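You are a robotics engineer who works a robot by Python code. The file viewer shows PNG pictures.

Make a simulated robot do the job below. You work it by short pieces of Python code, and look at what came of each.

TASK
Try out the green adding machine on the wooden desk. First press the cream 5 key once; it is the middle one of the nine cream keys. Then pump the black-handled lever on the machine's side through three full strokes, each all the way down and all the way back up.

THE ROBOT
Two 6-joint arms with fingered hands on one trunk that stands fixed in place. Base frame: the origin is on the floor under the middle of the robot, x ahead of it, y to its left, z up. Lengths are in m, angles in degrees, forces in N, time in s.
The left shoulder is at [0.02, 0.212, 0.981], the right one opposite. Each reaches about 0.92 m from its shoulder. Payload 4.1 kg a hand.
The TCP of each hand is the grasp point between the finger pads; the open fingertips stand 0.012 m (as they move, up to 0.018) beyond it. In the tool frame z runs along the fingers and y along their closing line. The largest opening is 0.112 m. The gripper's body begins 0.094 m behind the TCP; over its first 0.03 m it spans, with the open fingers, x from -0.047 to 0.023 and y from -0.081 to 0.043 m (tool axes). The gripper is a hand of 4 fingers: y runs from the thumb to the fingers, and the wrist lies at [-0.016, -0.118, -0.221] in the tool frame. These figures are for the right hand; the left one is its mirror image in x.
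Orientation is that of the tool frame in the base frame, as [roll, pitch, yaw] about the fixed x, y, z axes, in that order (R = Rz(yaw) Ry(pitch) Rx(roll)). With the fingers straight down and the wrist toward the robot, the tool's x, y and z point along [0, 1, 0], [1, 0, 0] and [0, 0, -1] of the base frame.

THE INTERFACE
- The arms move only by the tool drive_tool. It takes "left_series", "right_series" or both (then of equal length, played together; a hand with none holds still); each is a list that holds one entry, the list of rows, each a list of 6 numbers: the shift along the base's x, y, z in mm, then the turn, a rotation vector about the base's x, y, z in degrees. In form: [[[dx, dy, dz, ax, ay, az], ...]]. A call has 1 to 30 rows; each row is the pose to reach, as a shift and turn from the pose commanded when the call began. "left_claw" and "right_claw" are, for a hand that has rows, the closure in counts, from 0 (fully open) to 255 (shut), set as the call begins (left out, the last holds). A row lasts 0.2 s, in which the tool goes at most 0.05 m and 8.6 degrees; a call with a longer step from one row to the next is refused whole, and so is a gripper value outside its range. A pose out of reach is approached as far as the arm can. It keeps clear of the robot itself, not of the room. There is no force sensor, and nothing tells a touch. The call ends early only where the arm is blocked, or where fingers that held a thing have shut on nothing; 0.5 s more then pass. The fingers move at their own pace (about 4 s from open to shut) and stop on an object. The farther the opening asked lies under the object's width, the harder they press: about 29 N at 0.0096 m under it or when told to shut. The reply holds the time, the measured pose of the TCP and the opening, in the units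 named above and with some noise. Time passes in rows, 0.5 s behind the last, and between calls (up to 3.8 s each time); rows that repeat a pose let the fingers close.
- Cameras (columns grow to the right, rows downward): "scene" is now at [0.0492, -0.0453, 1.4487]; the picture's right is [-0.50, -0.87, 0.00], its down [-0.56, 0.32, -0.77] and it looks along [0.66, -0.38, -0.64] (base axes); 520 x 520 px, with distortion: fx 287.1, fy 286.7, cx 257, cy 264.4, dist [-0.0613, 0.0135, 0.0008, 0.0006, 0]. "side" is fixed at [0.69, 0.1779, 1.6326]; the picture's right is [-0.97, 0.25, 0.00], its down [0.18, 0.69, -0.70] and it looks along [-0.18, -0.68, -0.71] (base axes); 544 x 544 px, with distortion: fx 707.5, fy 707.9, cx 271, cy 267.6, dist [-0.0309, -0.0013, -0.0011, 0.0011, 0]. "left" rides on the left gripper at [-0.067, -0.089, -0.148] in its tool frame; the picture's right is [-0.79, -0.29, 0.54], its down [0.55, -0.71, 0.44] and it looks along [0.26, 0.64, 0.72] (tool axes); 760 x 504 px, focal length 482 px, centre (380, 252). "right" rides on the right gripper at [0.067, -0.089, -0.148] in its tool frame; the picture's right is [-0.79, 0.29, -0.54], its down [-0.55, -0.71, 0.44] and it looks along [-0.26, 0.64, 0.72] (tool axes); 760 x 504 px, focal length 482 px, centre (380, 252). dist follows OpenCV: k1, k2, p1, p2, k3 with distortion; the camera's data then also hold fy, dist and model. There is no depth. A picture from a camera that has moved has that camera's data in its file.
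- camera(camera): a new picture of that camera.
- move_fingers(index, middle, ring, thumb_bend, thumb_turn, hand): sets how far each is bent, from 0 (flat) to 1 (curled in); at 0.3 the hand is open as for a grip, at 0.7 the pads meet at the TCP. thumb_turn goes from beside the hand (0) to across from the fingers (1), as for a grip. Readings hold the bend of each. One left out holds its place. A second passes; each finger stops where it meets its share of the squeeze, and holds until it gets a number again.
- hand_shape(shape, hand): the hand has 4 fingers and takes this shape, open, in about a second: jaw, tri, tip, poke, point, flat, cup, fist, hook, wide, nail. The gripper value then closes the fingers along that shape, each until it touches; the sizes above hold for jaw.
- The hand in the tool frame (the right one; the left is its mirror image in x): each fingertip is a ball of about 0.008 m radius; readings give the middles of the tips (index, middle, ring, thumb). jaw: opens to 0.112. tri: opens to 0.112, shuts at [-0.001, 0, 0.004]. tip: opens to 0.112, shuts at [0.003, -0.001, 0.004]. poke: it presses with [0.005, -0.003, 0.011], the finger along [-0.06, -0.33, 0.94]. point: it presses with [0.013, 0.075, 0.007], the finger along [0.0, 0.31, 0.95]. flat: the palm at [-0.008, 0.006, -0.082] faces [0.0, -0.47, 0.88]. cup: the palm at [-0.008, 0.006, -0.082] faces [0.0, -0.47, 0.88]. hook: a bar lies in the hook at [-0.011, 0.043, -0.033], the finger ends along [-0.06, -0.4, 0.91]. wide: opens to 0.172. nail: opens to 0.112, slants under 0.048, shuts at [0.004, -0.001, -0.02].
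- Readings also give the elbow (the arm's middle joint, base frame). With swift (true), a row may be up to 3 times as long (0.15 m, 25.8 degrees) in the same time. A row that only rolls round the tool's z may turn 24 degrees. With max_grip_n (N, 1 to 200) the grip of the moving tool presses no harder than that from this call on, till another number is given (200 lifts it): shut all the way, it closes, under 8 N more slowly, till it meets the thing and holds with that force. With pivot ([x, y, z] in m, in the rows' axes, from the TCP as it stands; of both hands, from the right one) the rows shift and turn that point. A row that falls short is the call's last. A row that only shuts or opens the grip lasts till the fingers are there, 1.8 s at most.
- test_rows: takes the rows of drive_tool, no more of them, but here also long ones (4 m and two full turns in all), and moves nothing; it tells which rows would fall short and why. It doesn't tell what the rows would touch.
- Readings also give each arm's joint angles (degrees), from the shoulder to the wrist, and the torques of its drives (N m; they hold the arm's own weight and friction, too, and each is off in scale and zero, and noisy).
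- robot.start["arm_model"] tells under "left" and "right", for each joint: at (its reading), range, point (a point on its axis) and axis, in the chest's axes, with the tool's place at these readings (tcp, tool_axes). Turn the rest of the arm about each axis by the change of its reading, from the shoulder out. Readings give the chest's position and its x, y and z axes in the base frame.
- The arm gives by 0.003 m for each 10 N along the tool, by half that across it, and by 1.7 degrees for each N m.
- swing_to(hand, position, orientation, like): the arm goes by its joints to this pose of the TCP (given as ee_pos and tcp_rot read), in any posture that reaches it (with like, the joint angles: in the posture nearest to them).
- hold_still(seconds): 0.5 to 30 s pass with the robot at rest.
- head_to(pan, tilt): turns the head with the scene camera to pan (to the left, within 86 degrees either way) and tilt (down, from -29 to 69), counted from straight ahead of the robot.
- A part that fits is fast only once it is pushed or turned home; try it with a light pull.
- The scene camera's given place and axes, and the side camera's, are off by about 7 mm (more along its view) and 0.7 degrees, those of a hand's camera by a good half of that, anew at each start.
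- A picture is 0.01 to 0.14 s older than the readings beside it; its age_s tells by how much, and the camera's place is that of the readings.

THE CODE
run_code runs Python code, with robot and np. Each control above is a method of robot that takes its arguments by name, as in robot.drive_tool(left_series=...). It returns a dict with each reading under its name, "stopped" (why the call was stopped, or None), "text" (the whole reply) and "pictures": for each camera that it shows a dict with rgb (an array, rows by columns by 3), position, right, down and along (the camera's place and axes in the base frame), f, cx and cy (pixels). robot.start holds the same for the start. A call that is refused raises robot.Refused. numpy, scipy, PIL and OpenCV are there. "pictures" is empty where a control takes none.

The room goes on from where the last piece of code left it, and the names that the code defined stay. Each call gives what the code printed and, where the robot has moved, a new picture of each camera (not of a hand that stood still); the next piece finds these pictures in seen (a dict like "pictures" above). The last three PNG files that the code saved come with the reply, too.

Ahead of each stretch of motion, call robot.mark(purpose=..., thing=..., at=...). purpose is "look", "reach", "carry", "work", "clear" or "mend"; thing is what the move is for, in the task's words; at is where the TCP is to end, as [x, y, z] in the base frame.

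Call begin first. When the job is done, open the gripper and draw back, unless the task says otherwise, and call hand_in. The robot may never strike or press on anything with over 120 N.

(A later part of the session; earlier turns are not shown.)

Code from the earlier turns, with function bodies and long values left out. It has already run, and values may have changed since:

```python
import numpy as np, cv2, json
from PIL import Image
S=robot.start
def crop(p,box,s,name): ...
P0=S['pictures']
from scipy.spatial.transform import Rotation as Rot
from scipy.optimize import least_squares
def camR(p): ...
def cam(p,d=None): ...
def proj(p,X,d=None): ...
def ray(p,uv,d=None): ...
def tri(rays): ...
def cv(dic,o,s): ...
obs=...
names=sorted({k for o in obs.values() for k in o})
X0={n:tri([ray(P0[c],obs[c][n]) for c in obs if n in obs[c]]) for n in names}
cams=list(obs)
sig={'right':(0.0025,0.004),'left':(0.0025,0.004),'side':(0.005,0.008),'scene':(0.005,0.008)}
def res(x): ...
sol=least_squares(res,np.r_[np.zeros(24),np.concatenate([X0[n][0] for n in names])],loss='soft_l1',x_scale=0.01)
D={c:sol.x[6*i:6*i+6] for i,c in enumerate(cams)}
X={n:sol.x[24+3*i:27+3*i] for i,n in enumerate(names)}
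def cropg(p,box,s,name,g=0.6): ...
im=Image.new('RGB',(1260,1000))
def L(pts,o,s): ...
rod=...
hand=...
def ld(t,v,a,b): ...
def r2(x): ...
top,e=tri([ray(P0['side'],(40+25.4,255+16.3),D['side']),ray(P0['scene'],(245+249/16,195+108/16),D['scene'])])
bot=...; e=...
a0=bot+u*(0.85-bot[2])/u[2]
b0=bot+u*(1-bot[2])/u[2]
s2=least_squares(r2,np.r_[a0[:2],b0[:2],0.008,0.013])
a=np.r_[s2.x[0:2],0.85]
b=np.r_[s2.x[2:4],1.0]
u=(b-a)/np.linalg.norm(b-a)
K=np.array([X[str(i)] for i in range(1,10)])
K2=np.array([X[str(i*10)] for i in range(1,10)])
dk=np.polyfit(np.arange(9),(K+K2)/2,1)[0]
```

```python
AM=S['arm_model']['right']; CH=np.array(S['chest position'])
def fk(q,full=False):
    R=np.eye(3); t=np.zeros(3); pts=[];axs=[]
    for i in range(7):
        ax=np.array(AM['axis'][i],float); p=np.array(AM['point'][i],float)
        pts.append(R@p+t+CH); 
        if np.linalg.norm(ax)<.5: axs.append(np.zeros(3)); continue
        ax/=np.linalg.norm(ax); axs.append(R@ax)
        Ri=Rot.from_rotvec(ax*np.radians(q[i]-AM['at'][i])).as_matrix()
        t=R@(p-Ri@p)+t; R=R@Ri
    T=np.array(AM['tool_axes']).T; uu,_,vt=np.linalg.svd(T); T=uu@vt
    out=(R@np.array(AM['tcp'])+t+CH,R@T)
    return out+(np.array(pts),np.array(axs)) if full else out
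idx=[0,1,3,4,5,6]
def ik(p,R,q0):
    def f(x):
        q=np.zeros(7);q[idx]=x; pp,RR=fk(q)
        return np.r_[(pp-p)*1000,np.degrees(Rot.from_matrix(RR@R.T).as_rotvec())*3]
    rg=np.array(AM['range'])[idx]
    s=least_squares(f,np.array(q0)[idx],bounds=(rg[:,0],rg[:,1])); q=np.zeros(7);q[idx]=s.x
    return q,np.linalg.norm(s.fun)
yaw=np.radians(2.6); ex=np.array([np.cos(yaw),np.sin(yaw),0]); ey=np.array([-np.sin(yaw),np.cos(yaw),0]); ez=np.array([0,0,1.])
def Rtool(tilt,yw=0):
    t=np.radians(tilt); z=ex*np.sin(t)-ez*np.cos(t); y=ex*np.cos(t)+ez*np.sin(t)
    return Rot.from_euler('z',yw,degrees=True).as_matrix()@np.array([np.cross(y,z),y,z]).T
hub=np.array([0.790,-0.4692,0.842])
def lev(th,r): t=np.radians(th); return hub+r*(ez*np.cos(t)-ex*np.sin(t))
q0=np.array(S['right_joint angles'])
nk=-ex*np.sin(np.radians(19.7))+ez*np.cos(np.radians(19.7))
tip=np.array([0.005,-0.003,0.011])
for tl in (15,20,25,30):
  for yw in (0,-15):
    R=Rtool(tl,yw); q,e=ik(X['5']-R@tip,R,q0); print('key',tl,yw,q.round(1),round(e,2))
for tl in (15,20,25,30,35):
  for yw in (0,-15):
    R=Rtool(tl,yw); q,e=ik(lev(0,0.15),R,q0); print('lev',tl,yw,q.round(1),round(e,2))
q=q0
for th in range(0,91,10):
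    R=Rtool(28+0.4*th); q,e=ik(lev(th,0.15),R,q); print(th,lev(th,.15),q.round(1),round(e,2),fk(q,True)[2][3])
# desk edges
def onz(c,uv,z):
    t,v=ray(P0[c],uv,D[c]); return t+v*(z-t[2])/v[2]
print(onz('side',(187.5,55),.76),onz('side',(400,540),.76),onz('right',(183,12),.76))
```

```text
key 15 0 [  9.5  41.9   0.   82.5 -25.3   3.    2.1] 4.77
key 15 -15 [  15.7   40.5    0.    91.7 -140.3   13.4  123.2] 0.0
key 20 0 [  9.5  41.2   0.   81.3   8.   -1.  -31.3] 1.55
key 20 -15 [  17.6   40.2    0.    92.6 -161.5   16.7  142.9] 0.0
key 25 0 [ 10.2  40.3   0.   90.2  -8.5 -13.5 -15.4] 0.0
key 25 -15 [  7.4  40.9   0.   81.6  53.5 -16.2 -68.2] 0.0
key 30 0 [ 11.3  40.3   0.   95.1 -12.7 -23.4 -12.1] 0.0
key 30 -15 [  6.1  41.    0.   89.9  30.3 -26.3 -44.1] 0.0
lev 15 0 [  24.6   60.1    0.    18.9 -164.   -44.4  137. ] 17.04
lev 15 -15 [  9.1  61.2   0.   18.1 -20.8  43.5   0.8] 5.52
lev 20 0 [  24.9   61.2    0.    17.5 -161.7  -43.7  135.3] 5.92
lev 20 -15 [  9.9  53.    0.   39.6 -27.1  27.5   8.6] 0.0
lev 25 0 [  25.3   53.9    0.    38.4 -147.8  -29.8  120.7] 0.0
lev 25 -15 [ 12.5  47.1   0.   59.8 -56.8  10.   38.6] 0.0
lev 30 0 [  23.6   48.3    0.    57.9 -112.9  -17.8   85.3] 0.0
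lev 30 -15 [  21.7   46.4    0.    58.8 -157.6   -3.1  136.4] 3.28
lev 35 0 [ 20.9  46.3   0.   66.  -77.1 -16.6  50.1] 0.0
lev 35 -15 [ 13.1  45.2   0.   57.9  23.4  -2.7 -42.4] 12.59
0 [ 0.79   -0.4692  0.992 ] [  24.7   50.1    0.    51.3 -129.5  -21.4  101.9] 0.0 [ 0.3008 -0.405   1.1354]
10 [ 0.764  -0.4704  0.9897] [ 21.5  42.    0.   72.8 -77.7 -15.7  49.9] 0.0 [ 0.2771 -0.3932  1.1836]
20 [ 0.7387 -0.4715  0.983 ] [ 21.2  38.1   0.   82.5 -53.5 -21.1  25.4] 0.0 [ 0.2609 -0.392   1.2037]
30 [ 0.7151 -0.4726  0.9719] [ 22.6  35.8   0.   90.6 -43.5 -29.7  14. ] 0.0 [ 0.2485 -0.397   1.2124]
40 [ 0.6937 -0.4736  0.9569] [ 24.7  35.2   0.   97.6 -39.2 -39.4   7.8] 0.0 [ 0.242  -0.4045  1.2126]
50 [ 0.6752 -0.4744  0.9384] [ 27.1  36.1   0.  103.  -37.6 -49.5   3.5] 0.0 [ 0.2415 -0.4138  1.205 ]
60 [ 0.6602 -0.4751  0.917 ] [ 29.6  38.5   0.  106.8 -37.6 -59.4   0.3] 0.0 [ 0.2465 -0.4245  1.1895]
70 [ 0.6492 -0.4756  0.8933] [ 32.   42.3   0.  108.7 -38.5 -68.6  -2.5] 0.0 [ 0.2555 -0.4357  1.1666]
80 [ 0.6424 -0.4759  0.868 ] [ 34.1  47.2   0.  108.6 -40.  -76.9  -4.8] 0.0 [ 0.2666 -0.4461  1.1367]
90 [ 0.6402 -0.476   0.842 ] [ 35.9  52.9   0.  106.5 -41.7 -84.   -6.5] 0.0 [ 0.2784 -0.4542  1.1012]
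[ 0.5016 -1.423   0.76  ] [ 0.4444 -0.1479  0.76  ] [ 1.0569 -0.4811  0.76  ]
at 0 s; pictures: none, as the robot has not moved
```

```python
def jac(q):
    p,R,pts,axs=fk(q,True)
    return np.array([np.r_[np.cross(axs[i],p-pts[i]),axs[i]] for i in idx]).T
def cond(q):
    J=jac(q).copy(); J[3:]*=0.25
    return np.linalg.svd(J)[1][-1]*np.sign(np.linalg.det(J))
print('start',cond(q0))
qn=np.array([20,40,0,90,-40,-35,10.])
for tl in (25,30,35,40):
    R=Rtool(tl); q,e=ik(X['5']-R@tip,R,qn); q2,e2=ik(X['5']+.04*nk-R@tip,R,qn); print('key',tl,q.round(0),round(cond(q),3),q2.round(0),round(cond(q2),3))
for t0,k,yw in [(28,.4,0),(32,.35,0),(35,.3,0),(30,.35,8),(33,.3,8),(40,.2,0)]:
    print(t0,k,yw); q=qn
    for th in [75,60,45,30,20,10,5,0]:
        R=Rtool(t0+k*th,yw); q,e=ik(lev(th,0.148),R,q); print('  ',th,q.round(0),round(e,2),round(cond(q),3))
    q,e=ik(lev(0,0.148)-R[:,2]*.06,R,q); print('   pre',q.round(0),round(e,2),round(cond(q),3))
```

```text
start 0.07246872789295947
key 25 [ 10.  40.   0.  90.  -9. -14. -15.] -0.029 [  9.  35.   0.  91.  -6. -10. -18.] -0.021
key 30 [ 11.  40.   0.  95. -13. -23. -12.] -0.049 [ 10.  35.   0.  97. -12. -20. -12.] -0.042
key 35 [ 12.  41.   0.  99. -15. -33. -11.] -0.066 [ 11.  35.   0. 101. -14. -30. -11.] -0.059
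key 40 [ 14.  42.   0. 102. -17. -42. -10.] -0.08 [ 13.  36.   0. 105. -16. -39. -10.] -0.074
28 0.4 0
   75 [ 33.  45.   0. 109. -39. -73.  -4.] 0.0 -0.11
   60 [ 30.  39.   0. 106. -38. -59.   0.] 0.0 -0.095
   45 [ 26.  36.   0. 100. -38. -44.   5.] 0.0 -0.076
   30 [ 23.  36.   0.  90. -43. -30.  14.] 0.0 -0.052
   20 [ 21.  38.   0.  82. -53. -21.  25.] 0.0 -0.036
   10 [ 21.  42.   0.  73. -77. -16.  49.] 0.0 -0.022
   5 [  23.   45.    0.   65. -100.  -16.   72.] 0.0 -0.017
   0 [  25.   50.    0.   52. -128.  -21.  101.] 0.0 -0.017
   pre [  25.   43.    0.   56. -134.  -23.  107.] 0.0 -0.022
32 0.35 0
   75 [ 33.  45.   0. 109. -39. -73.  -4.] 0.0 -0.11
   60 [ 30.  39.   0. 107. -38. -61.   0.] 0.0 -0.097
   45 [ 26.  36.   0. 101. -38. -47.   5.] 0.0 -0.08
   30 [ 23.  36.   0.  91. -41. -33.  12.] 0.0 -0.058
   20 [ 21.  38.   0.  84. -48. -25.  20.] 0.0 -0.044
   10 [ 21.  42.   0.  75. -62. -18.  35.] 0.0 -0.029
   5 [ 21.  44.   0.  70. -75. -16.  48.] 0.0 -0.023
   0 [ 22.  47.   0.  63. -95. -16.  68.] 0.0 -0.017
   pre [  23.   39.    0.   69. -101.  -17.   74.] 0.0 -0.018
35 0.3 0
   75 [ 33.  45.   0. 109. -39. -72.  -4.] 0.0 -0.109
   60 [ 30.  39.   0. 107. -38. -61.   0.] 0.0 -0.097
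   45 [ 26.  37.   0. 101. -38. -48.   4.] 0.0 -0.081
   30 [ 23.  37.   0.  92. -40. -36.  10.] 0.0 -0.062
   20 [ 22.  39.   0.  85. -45. -28.  17.] 0.0 -0.048
   10 [ 21.  42.   0.  76. -55. -21.  28.] 0.0 -0.035
   5 [ 20.  44.   0.  72. -64. -18.  37.] 0.0 -0.028
   0 [ 21.  46.   0.  66. -76. -17.  49.] 0.0 -0.022
   pre [ 21.  38.   0.  74. -79. -17.  52.] 0.0 -0.023
30 0.35 8
   75 [ 37.  45.   0. 104. -52. -69.   4.] 0.0 -0.1
   60 [ 33.  40.   0. 102. -53. -58.  10.] 0.0 -0.087
   45 [ 30.  37.   0.  96. -56. -46.  18.] 0.0 -0.071
   30 [ 27.  38.   0.  87. -65. -35.  30.] 0.0 -0.052
   20 [ 26.  41.   0.  78. -77. -30.  43.] 0.0 -0.04
   10 [ 26.  45.   0.  66. -97. -27.  65.] 0.0 -0.029
   5 [  27.   49.    0.   56. -111.  -28.   80.] 0.0 -0.025
   0 [  27.   55.    0.   41. -128.  -33.   98.] 0.0 -0.018
   pre [  27.   46.    0.   49. -129.  -34.   99.] 0.0 -0.026
33 0.3 8
   75 [ 36.  45.   0. 104. -52. -68.   4.] 0.0 -0.099
   60 [ 33.  40.   0. 102. -53. -58.  10.] 0.0 -0.087
   45 [ 30.  38.   0.  96. -55. -47.  17.] 0.0 -0.072
   30 [ 28.  38.   0.  87. -63. -37.  28.] 0.0 -0.055
   20 [ 26.  41.   0.  79. -72. -32.  39.] 0.0 -0.044
   10 [ 26.  45.   0.  69. -88. -28.  56.] 0.0 -0.033
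   5 [ 26.  48.   0.  61. -99. -28.  67.] 0.0 -0.028
   0 [  26.   52.    0.   51. -113.  -29.   82.] 0.0 -0.022
   pre [  27.   43.    0.   59. -114.  -30.   84.] 0.0 -0.028
40 0.2 0
   75 [ 32.  43.   0. 109. -39. -69.  -3.] 0.0 -0.106
   60 [ 30.  39.   0. 106. -38. -59.   0.] 0.0 -0.095
   45 [ 26.  37.   0. 101. -38. -49.   4.] 0.0 -0.082
   30 [ 24.  37.   0.  93. -39. -39.   9.] 0.0 -0.067
   20 [ 22.  39.   0.  86. -42. -32.  14.] 0.0 -0.056
   10 [ 21.  42.   0.  78. -48. -26.  20.] 0.0 -0.044
   5 [ 20.  44.   0.  74. -52. -23.  25.] 0.0 -0.039
   0 [ 20.  46.   0.  69. -58. -21.  31.] 0.0 -0.033
   pre [ 20.  37.   0.  78. -58. -21.  31.] 0.0 -0.034
at 0 s; pictures: none, as the robot has not moved
```

```python
Rk=Rtool(32); pre=X['5']+.05*nk-Rk@tip
qk,e=ik(pre,Rk,qn); print(pre,qk,Rot.from_matrix(Rk).as_euler('xyz',degrees=True))
for s in np.linspace(0,1,11):
    p,R,pts,_=fk(q0+(qk-q0)*s,True); print(round(s,1),p,(p+R@tip-X['5'])@nk,pts[3],pts[5])
```

```text
[ 0.6944 -0.3679  0.9316] [ 10.3519  33.83     0.      99.3615 -12.6567 -23.0537 -11.6345] [148.    0.   92.6]
0.0 [ 0.4182 -0.4765  1.1461] 0.34760544634649004 [ 0.0298 -0.3406  1.3323] [ 0.3082 -0.4311  1.3676]
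0.1 [ 0.4585 -0.4603  1.1254] 0.31436983467316565 [ 0.0544 -0.3424  1.3301] [ 0.3355 -0.4296  1.3425]
0.2 [ 0.496  -0.444   1.1042] 0.2816362624971989 [ 0.0788 -0.3441  1.3262] [ 0.3608 -0.4277  1.3156]
0.3 [ 0.5307 -0.4281  1.0829] 0.24961207145876493 [ 0.1028 -0.3457  1.3206] [ 0.3839 -0.4252  1.287 ]
0.4 [ 0.5627 -0.4131  1.0616] 0.21842961205208175 [ 0.1265 -0.347   1.3134] [ 0.4047 -0.4223  1.2569]
0.5 [ 0.5919 -0.3997  1.0402] 0.18815406807603086 [ 0.1496 -0.3482  1.3046] [ 0.4231 -0.4189  1.2255]
0.6 [ 0.6184 -0.3882  1.0188] 0.15879688366053332 [ 0.1721 -0.3492  1.2942] [ 0.4392 -0.415   1.1931]
0.7 [ 0.642  -0.379   0.9973] 0.13033393742208924 [ 0.1939 -0.3499  1.2823] [ 0.4527 -0.4106  1.1598]
0.8 [ 0.6626 -0.3725  0.9757] 0.1027271614749319 [ 0.2148 -0.3505  1.269 ] [ 0.4636 -0.4056  1.1258]
0.9 [ 0.6802 -0.3687  0.9538] 0.07594790071596139 [ 0.2348 -0.3508  1.2543] [ 0.472  -0.4002  1.0913]
1.0 [ 0.6944 -0.3679  0.9316] 0.04999999999999975 [ 0.2537 -0.3508  1.2382] [ 0.4778 -0.3941  1.0566]
at 0 s; pictures: none, as the robot has not moved
```

```python
robot.mark(purpose='reach',thing='cream 5 key',at=pre.tolist())
r=robot.hand_shape(shape='poke',hand='right'); print(r['right_fingertips'],r['right_bend'])
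r=robot.swing_to(hand='right',position=pre.tolist(),orientation=Rot.from_matrix(Rk).as_euler('xyz',degrees=True).tolist(),like=qk.tolist())
print(r['text'])
cmd=[pre.copy(),Rk.copy()]
```

```text
[[0.0062, 0.0059, 0.0054], [-0.0107, -0.0137, -0.0305], [-0.0275, -0.0182, -0.0362], [0.0123, 0.0011, -0.0422]] [0.69, 0.89, 0.89, 1.0, 0.94]
time_s: 3.9
left_ee_pos: [0.4578, -0.0758, 1.1432]
left_tcp_rot: [179.9, 0.0, 59.7]
left_grip_width: 0.1116
left_shape: jaw
left_bend: [0.3, 0.3, 0.3, 0.3, 0.97]
left_fingertips: [[-0.0119, 0.063, 0.0039], [0.0115, 0.0644, 0.0041], [0.0343, 0.0638, 0.0007], [-0.0001, -0.0645, 0.0022]]
left_joint angles: [-50.4, 24.5, 0.0, 86.5, -30.2, 51.4, 29.9]
left_joint torques: [-3.15, -12.73, -0.55, -6.48, -1.03, -1.12, -0.1]
left_elbow: [0.1387, 0.1877, 1.3339]
right_ee_pos: [0.6956, -0.3671, 0.931]
right_tcp_rot: [148.0, -0.1, 92.6]
right_grip_width: 0.0
right_shape: poke
right_bend: [0.72, 0.91, 0.94, 1.0, 1.0]
right_fingertips: [[0.0055, 0.0002, 0.0025], [-0.0108, -0.0159, -0.0351], [-0.0264, -0.0213, -0.0452], [0.0068, -0.0027, -0.0449]]
right_joint angles: [10.3, 33.8, 0.0, 99.2, -12.9, -22.9, -11.2]
right_joint torques: [-4.13, -16.21, 0.29, -7.16, -0.49, -1.53, 0.17]
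right_elbow: [0.2553, -0.35, 1.2388]
chest position: [0.0002, 0.0003, 0.9814]
chest axes: [[1.0, 0.0, 0.0], [0.0, 1.0, 0.0], [0.0, 0.0, 1.0]]
head pan, tilt: [-29.8, 40.0]
at 4 s; pictures: scene, right, side
```

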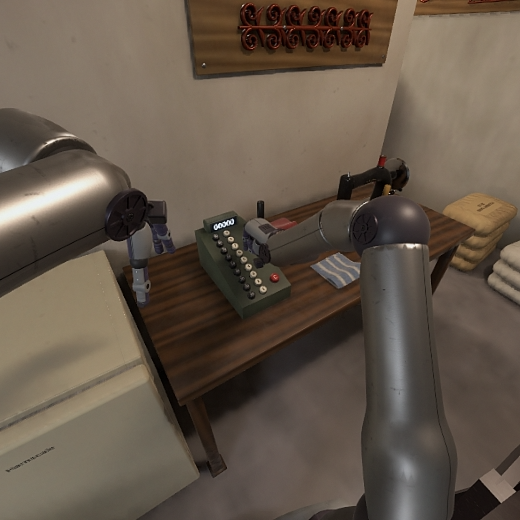

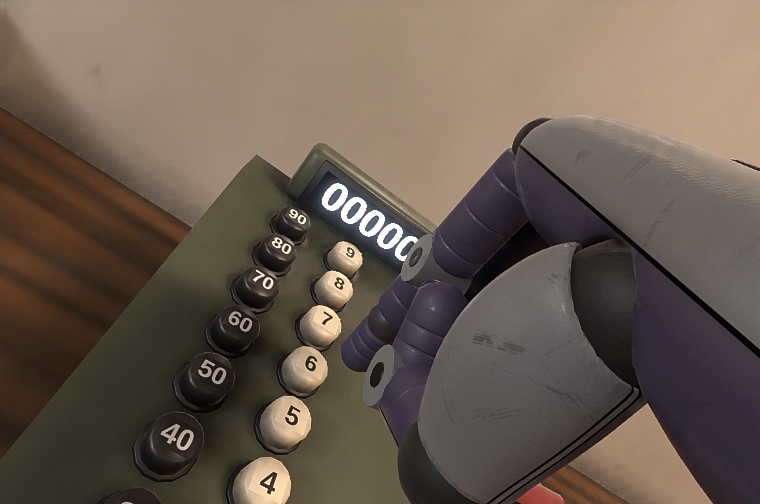

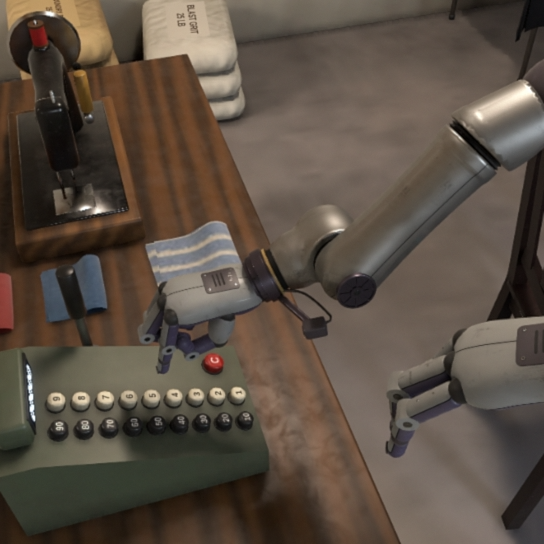

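```python
from PIL import ImageDraw
P1=dict(seen); rr=robot.camera(camera='left'); P1['left']=rr['pictures']['left']; print(rr.keys())
def pose(r): return np.array(r['right_ee_pos']),Rot.from_euler('xyz',r['right_tcp_rot'],degrees=True).as_matrix()
def tips(r):
    p,R=pose(r); return p+np.array(r['right_fingertips'])@R.T
r1=r
def ov(p,c,pts,box,s,name,g=0.7):
    im=cropg(p,box,s,None,g); d=ImageDraw.Draw(im)
    for u,v in proj(p,np.array(pts),D[c]):
        u=(u-box[0])*s; v=(v-box[1])*s; d.ellipse((u-3,v-3,u+3,v+3),fill=(255,0,0))
    if name: im.save(name)
    return im
pts=[X[k] for k in X]+[tips(r)[0]]
ov(P1['right'],'right',pts,(140,190,440,504),4,'o_right.png')
ov(P1['side'],'side',pts,(110,320,230,440),8,'o_side.png')
ov(P1['left'],'left',pts,(420,20,580,170),7,'o_left.png')
```

```text
dict_keys(['stopped', 'text', 'taken', 'pictures'])
at 4 s; pictures: o_right.png, o_side.png, o_left.png
```

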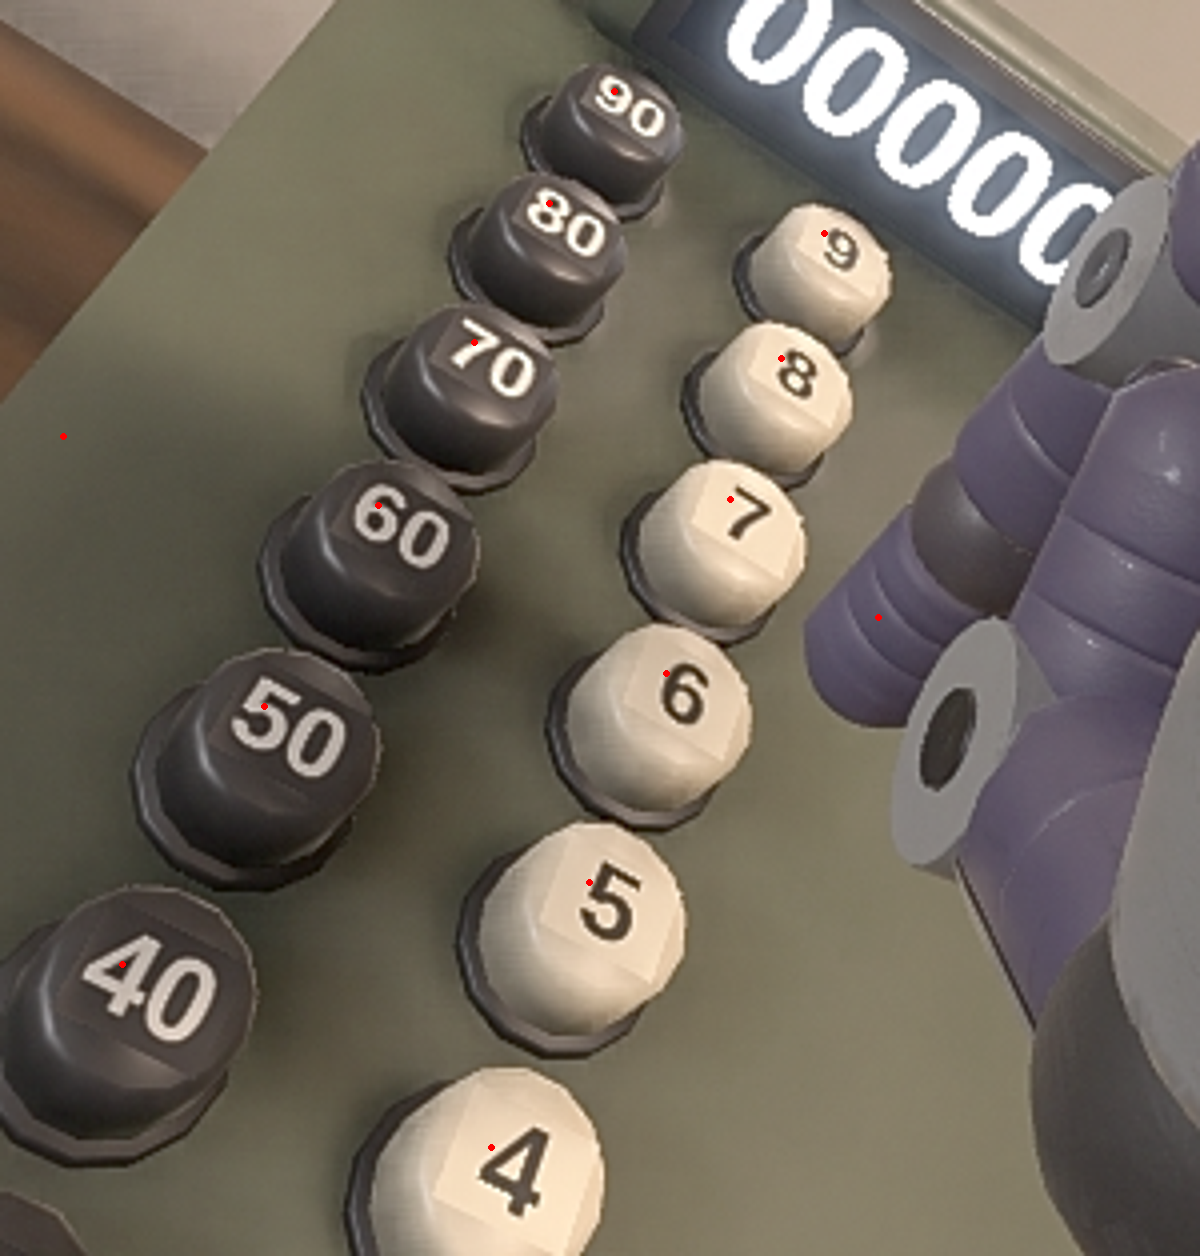

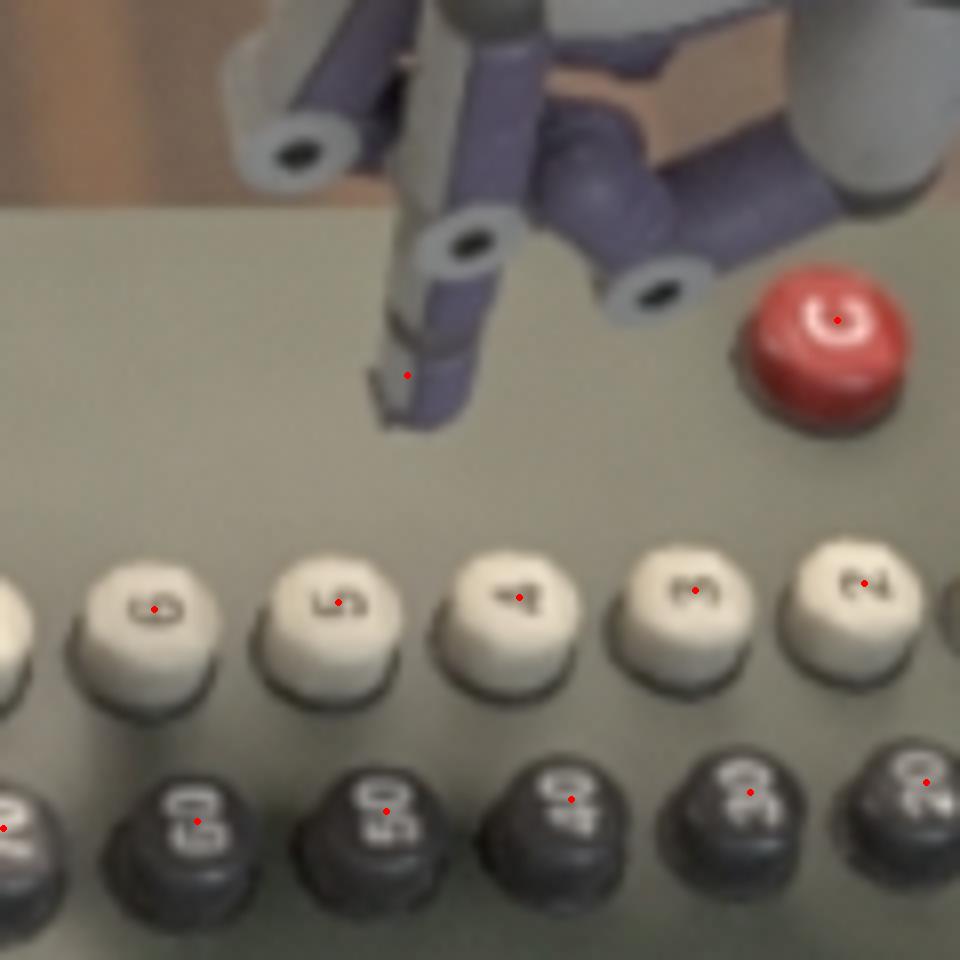

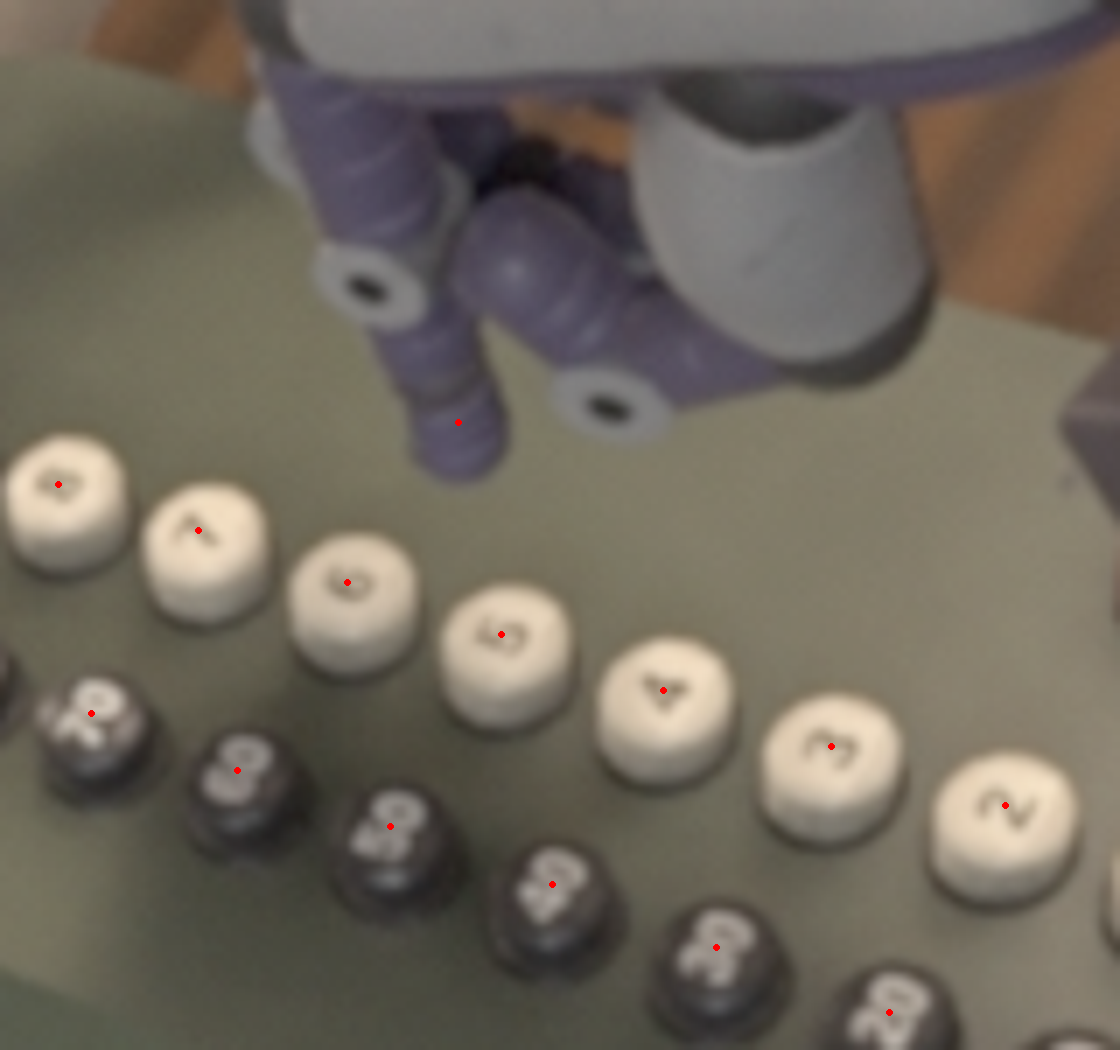

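```python
views=[(c,P0[c],obs[c]) for c in cams]
views.append(('right',P1['right'],cv({'9':(841,250),'8':(797,375),'7':(747,517),'6':(684,694),'5':(609,902),'4':(513,1171),'90':(630,107),'80':(566,222),'70':(492,361),'60':(399,528),'50':(287,729),'40':(149,989)},(140,190),4)))
ft=[('side',P1['side'],tips(r1)[0],(110+422/8,320+380/8),0.8),('left',P1['left'],tips(r1)[0],(420+460/7,20+430/7),0.8),('right',P1['right'],tips(r1)[0],(140+878/4,190+648/4),2.5)]
def res2(x):
    Dd={c:x[6*i:6*i+6] for i,c in enumerate(cams)}; Xx={n:x[36+3*i:39+3*i] for i,n in enumerate(names)}
    ex_={0:x[24:30],4:x[30:36]}
    r=[]
    for j,(c,p,o) in enumerate(views):
        ks=list(o); r+=list(((proj(p,np.array([Xx[k] for k in ks]),Dd[c]+ex_.get(j,0))-np.array([o[k] for k in ks]))/0.4).ravel())
    for c in cams: r+=list(Dd[c][:3]/sig[c][0])+list(Dd[c][3:]/sig[c][1])
    for e in ex_.values(): r+=list(e[:3]/0.0007)+list(e[3:]/0.002)
    for c,p,Y,uv,s in ft: r+=list((proj(p,Y,Dd[c])[0]-uv)/s)
    return np.array(r)
sol2=least_squares(res2,np.r_[sol.x[:24],np.zeros(12),sol.x[24:]],loss='soft_l1',x_scale=0.01)
Xo=X
D={c:sol2.x[6*i:6*i+6] for i,c in enumerate(cams)}; X={n:sol2.x[36+3*i:39+3*i] for i,n in enumerate(names)}
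print(sol2.cost,D,sol2.fun[-6:]); print(X['5'],X['5']-Xo['5'])
s2=least_squares(r2,s2.x); print(s2.x)
a=np.r_[s2.x[0:2],0.85]; b=np.r_[s2.x[2:4],1.0]; u=(b-a)/np.linalg.norm(b-a)
print(tri([(a,u),ray(P0['right'],(150+275/8,872/8),D['right'])]))
print(tri([ray(P0['side'],(40+25.4,255+16.3),D['side']),ray(P0['scene'],(245+249/16,195+108/16),D['scene'])]))
K=np.array([X[str(i)] for i in range(1,10)]); K2=np.array([X[str(i*10)] for i in range(1,10)])
dk=np.polyfit(np.arange(9),(K+K2)/2,1)[0]; print(dk,np.linalg.norm(dk),np.degrees(np.arctan2(dk[1],dk[0])),np.degrees(np.arcsin(dk[2]/np.linalg.norm(dk))))
sk=np.cross(ey,nk); d=tips(r1)[0]-X['5']; print('ball centre from key: up-slope, left, normal',d@sk,d@ey,d@nk)
# height of key over its ring
print(tri([(X['5'],nk),ray(P1['right'],(140+562/4,190+950/4),D['right'])])[0]@nk-X['5']@nk)
```

```text
20.652283603571583 {'right': array([-0.0002, -0.0014,  0.0024, -0.0016, -0.0003, -0.0017]), 'left': array([ 0.0009, -0.0005, -0.0006,  0.0053,  0.0001,  0.0002]), 'side': array([-0.0026,  0.0013,  0.    , -0.0013, -0.007 ,  0.0007]), 'scene': array([-0.0057, -0.0077,  0.0067,  0.0091, -0.009 ,  0.0102])} [-0.2633  0.0565  0.373   0.218   0.1579 -0.5168]
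[ 0.7162 -0.3635  0.8736] [ 0.0019 -0.0015  0.    ]
[ 0.7912 -0.4699  0.7916 -0.4701  0.0064  0.0115]
(array([ 0.7912, -0.47  ,  0.8444]), [np.float64(0.0001052058208777267), np.float64(0.00010520582087761223)])
(array([ 0.7911, -0.4691,  1.0167]), [np.float64(0.0007360183992881767), np.float64(0.0007360183992878295)])
[0.0282 0.0013 0.0102] 0.030021344972316316 2.546735319852097 19.778787760093884
ball centre from key: up-slope, left, normal 0.0005586910349012597 0.002795268475739785 0.058623883118616923
-0.0113699363302604
at 4 s; pictures: none, as the robot has not moved
```

```python
def go(poses,**kw):
    rows=[list((p-cmd[0])*1000)+list(np.degrees(Rot.from_matrix(R@cmd[1].T).as_rotvec())) for p,R in poses]
    rows=[[float(v) for v in row] for row in rows]
    if kw.pop('test',False): return robot.test_rows(right_series=[rows])
    r=robot.drive_tool(right_series=[rows],**kw)
    cmd[0],cmd[1]=poses[-1][0].copy(),poses[-1][1].copy()
    return r
def show(r):
    print('stopped',r['stopped']); print('\n'.join(l for l in r['text'].split('\n') if not l.startswith(('left','chest','head'))))
    p,R=pose(r); print('err mm',(p-cmd[0])*1000,'deg',np.degrees(Rot.from_matrix(R@cmd[1].T).as_rotvec()))
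lat=-(d@sk)*sk-(d@ey)*ey; gap=d@nk-0.008
touch=cmd[0]+lat-gap*nk
hs=[0.044,0.032,0.019,0.009,0.003,-0.001,-0.005,-0.008]; ls=[.25,.65,1,1,1,1,1,1]
poses=[(touch+h*nk-(1-l)*lat,Rk) for h,l in zip(hs,ls)]
robot.mark(purpose='work',thing='cream 5 key',at=poses[-1][0].tolist())
r=go(poses); show(r); r2_=r
P2={c:robot.camera(camera=c)['pictures'][c] for c in ('right','side','left')}
pts=[X['5']-k*0.002*nk for k in range(6)]+[tips(r)[0],X['4'],X['6'],X['50']]
ov(P2['right'],'right',pts,(200,200,500,504),3,'o_right.png')
ov(P2['side'],'side',pts,(110,340,210,440),8,'o_side.png')
ov(P2['left'],'left',pts,(360,20,580,170),5,'o_left.png')
```

```text
stopped None
time_s: 6.0
right_ee_pos: [0.7142, -0.37, 0.8778]
right_tcp_rot: [147.9, -0.2, 92.7]
right_grip_width: 0.0
right_shape: poke
right_bend: [0.71, 0.91, 0.94, 1.0, 1.0]
right_fingertips: [[0.0055, 0.0002, 0.0025], [-0.0108, -0.0159, -0.0351], [-0.0264, -0.0213, -0.0452], [0.0068, -0.0027, -0.0449]]
right_joint angles: [12.3, 41.4, 0.0, 96.3, -14.9, -27.8, -10.5]
right_joint torques: [-4.1, -15.53, 0.28, -5.65, -0.35, -1.0, 0.06]
right_elbow: [0.2879, -0.3566, 1.201]
right joints allow a turn about the tool's z of: [140.0, -80.0]
err mm [ 0.4767 -0.2149  1.5786] deg [ 0.2044 -0.0906  0.0998]
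at 6 s; pictures: scene, right, side, o_right.png, o_side.png, o_left.png
```

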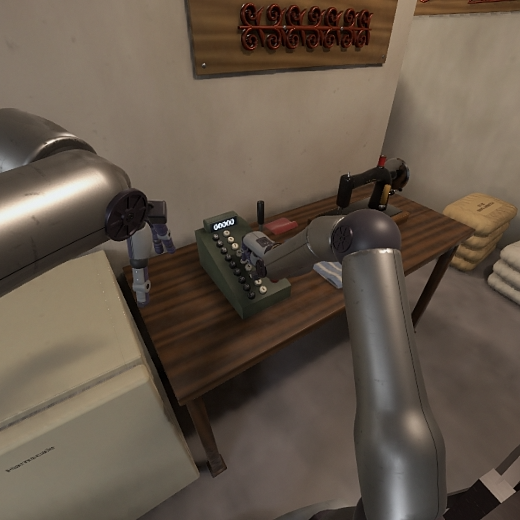

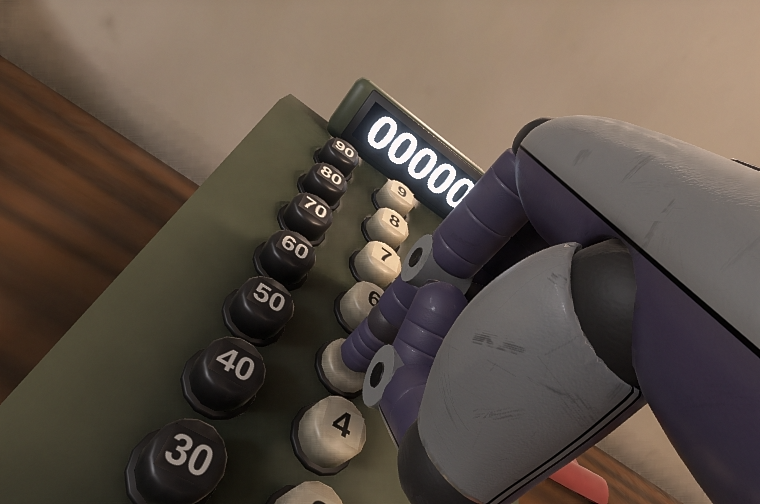

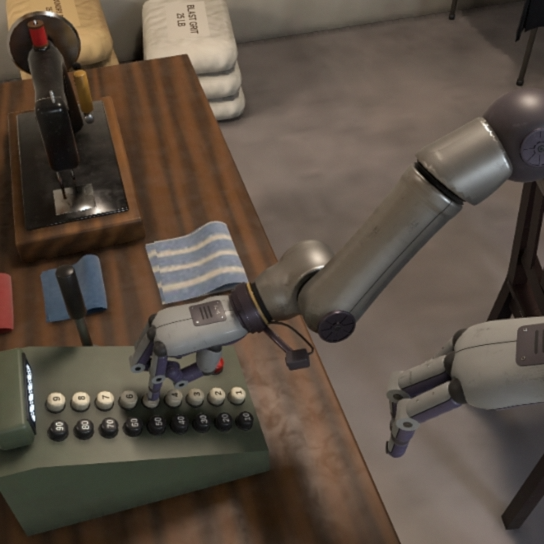

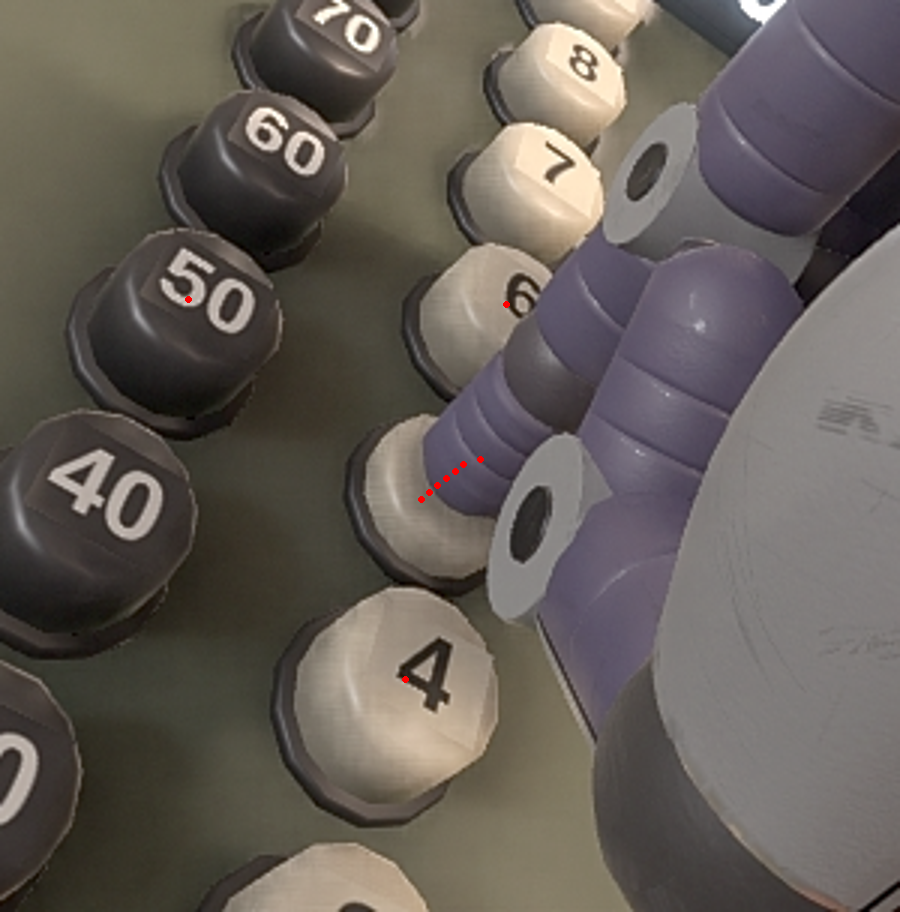

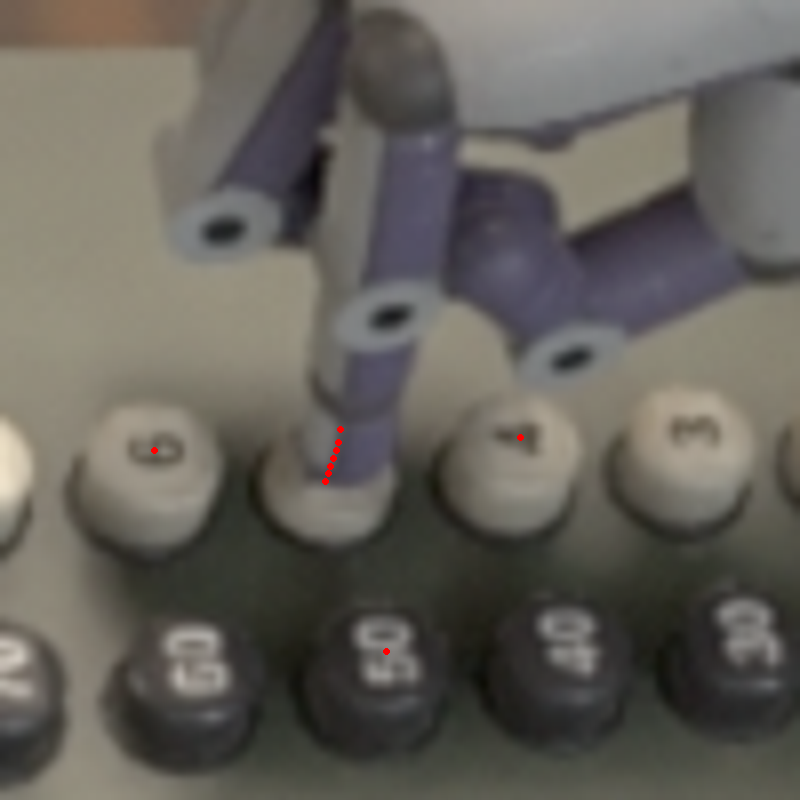

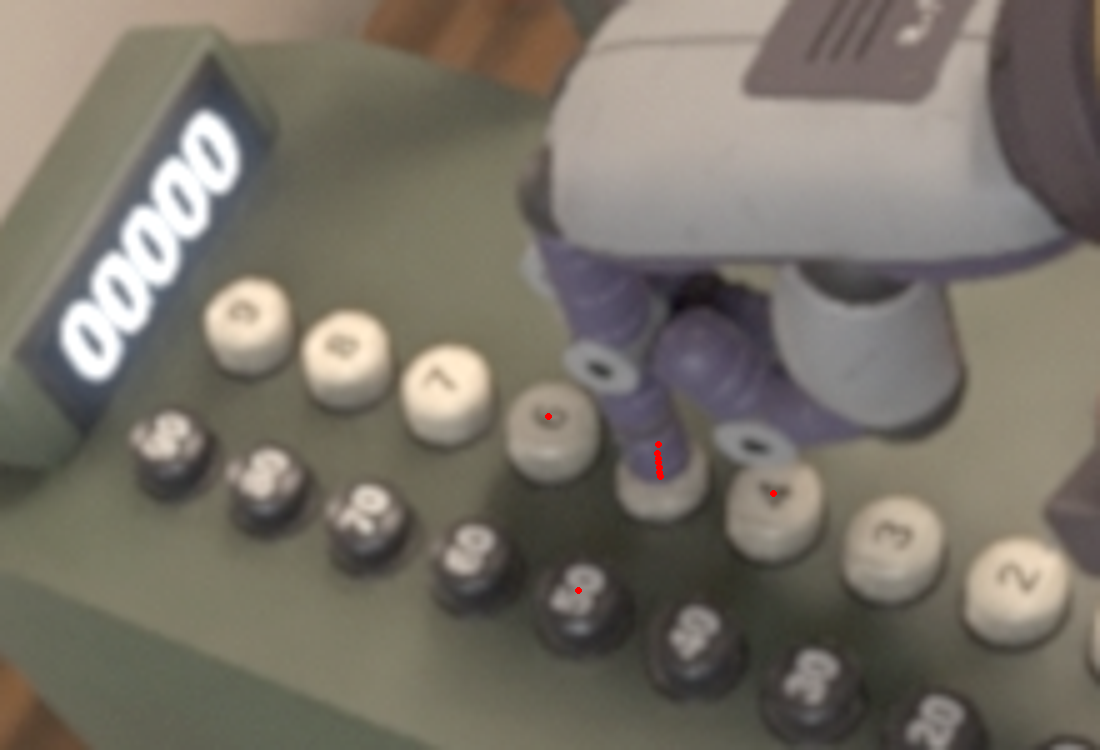

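```python
poses=[(touch+h*nk,Rk) for h in (-0.0098,-0.011)]
robot.mark(purpose='work',thing='cream 5 key',at=poses[-1][0].tolist())
r=go(poses); show(r); r3_=r
def force(r,ref):
    dt=(np.array(r['right_joint torques'])-np.array(ref['right_joint torques']))[idx]
    J=jac(np.array(r['right_joint angles']))[:3]; W=np.array([.3,.2,.4,1,1,1])
    return -np.linalg.lstsq(J.T*W[:,None],dt*W,rcond=None)[0]
print(force(r2_,r1),force(r3_,r1))
P3={c:robot.camera(camera=c)['pictures'][c] for c in ('right','side','left')}
im=Image.new('RGB',(1440,1120))
for i,P in enumerate((P1,P2,P3)):
    im.paste(cropg(P['side'],(132,375,172,415),12,None),(480*i,0))
    im.paste(cropg(P['left'],(472,88,512,128),12,None),(480*i,480))
    im.paste(cropg(P['left'],(350,30,430,110),2,None),(480*i,960))
im.save('cmp.png')
```

```text
stopped None
time_s: 6.8
right_ee_pos: [0.7142, -0.3701, 0.8776]
right_tcp_rot: [147.7, 0.0, 92.6]
right_grip_width: 0.0
right_shape: poke
right_bend: [0.71, 0.91, 0.94, 1.0, 1.0]
right_fingertips: [[0.0055, 0.0002, 0.0025], [-0.0108, -0.0159, -0.0351], [-0.0264, -0.0213, -0.0452], [0.0068, -0.0027, -0.0449]]
right_joint angles: [12.4, 41.4, 0.0, 96.4, -14.9, -28.1, -10.7]
right_joint torques: [-3.37, -13.46, 0.26, -4.46, -0.19, -0.33, -0.11]
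right_elbow: [0.2864, -0.3542, 1.1995]
right joints allow a turn about the tool's z of: [140.0, -80.0]
err mm [-0.5336 -0.3608  4.2031] deg [ 0.0136 -0.2997 -0.    ]
[ 3.5956 -0.9572  0.3717] [ 3.3978 -0.836   3.6188]
at 7 s; pictures: scene, side, cmp.png
```

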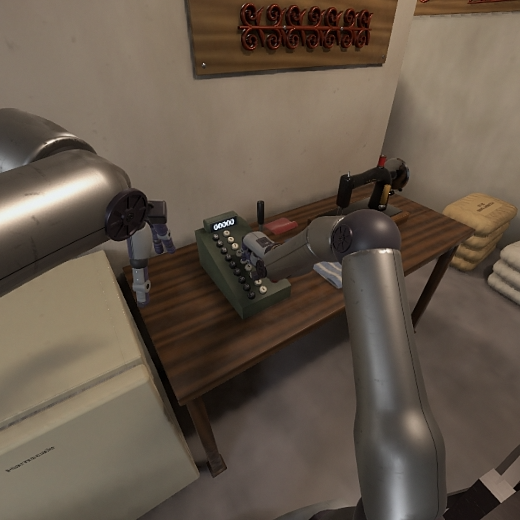

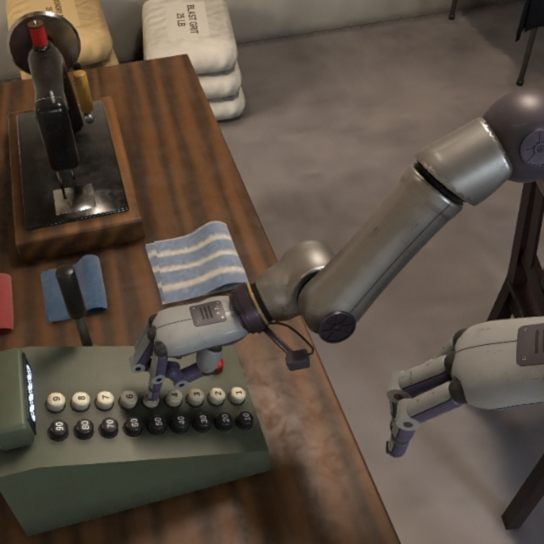

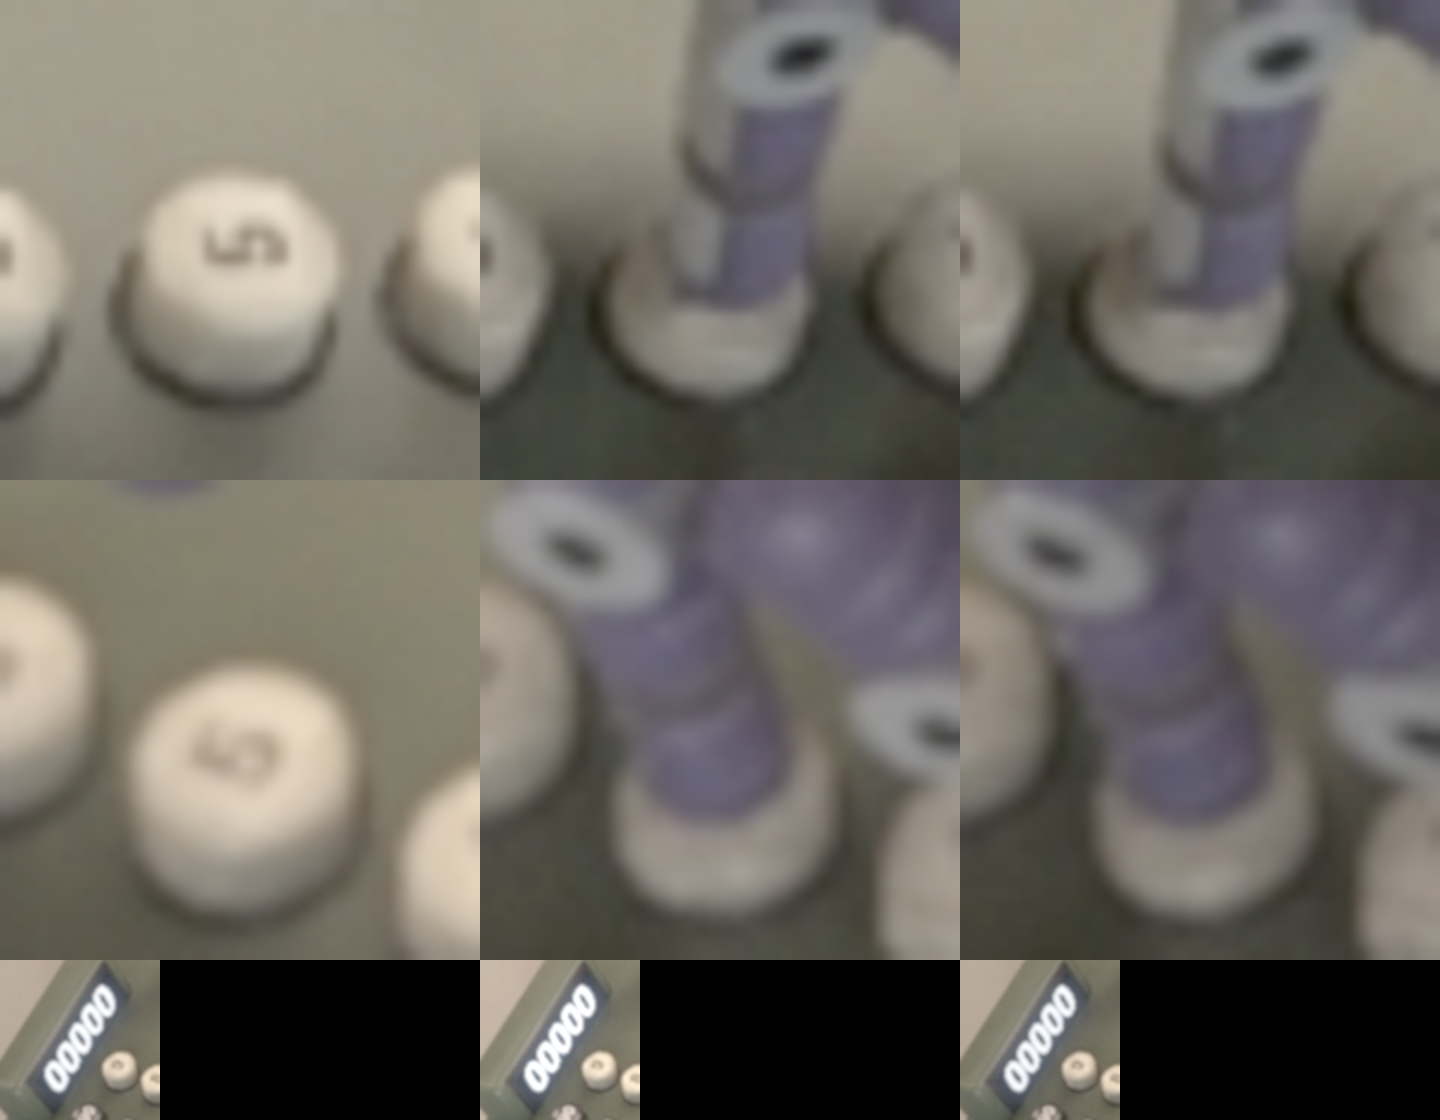

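```python
hub=np.array([0.7912,-0.4700,0.8444]); RG=0.145
def lpose(th,tilt=None):
    R=Rtool(35+0.5*th if tilt is None else tilt)
    return lev(th,RG)+0.0012*ey+corr,R
corr=np.array([-0.0008,0,0.0])
g,Rg=lpose(0); pg=g-0.068*Rg[:,2]
p0=cmd[0].copy(); c1=p0+0.09*nk; c2=pg+np.array([-0.045,0.035,-0.01])
poses=[]
N=10
for i in range(1,N+1):
    s=i/N; s=s*s*(3-2*s)
    poses.append(((1-s)**3*p0+3*(1-s)**2*s*c1+3*(1-s)*s*s*c2+s**3*pg,Rtool(32+3*s)))
print(np.array([p for p,_ in poses]))
t=go(poses,test=True); print(t['text'])
q=np.array(r['right_joint angles'])
for p,R in poses:
    q,e=ik(p,R,q); print(q.round(0),round(cond(q),3))
```

```text
[[ 0.7123 -0.37    0.8805]
 [ 0.7069 -0.3721  0.8995]
 [ 0.7021 -0.3785  0.9266]
 [ 0.7009 -0.3906  0.9574]
 [ 0.7048 -0.4075  0.9873]
 [ 0.7137 -0.4267  1.0122]
 [ 0.7257 -0.4447  1.0298]
 [ 0.7381 -0.4588  1.0399]
 [ 0.7477 -0.4676  1.0441]
 [ 0.7514 -0.4706  1.0451]]
every row is in reach
right fingertips at the last pose, as now bent (base frame): [[0.753, -0.464, 1.043], [0.719, -0.483, 1.065], [0.71, -0.499, 1.07], [0.723, -0.465, 1.08]]
[ 12.  41.   0.  97. -15. -28. -11.] -0.057
[ 12.  38.   0.  98. -15. -26. -10.] -0.054
[ 12.  35.   0.  98. -16. -24.  -9.] -0.049
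[ 12.  33.   0.  97. -20. -21.  -5.] -0.042
[ 13.  31.   0.  94. -28. -18.   3.] -0.036
[ 15.  31.   0.  90. -41. -16.  15.] -0.031
[ 17.  32.   0.  86. -55. -15.  29.] -0.027
[ 19.  34.   0.  81. -68. -16.  41.] -0.025
[ 21.  36.   0.  76. -77. -16.  50.] -0.023
[ 21.  37.   0.  75. -80. -17.  53.] -0.023
at 7 s; pictures: scene, side
```

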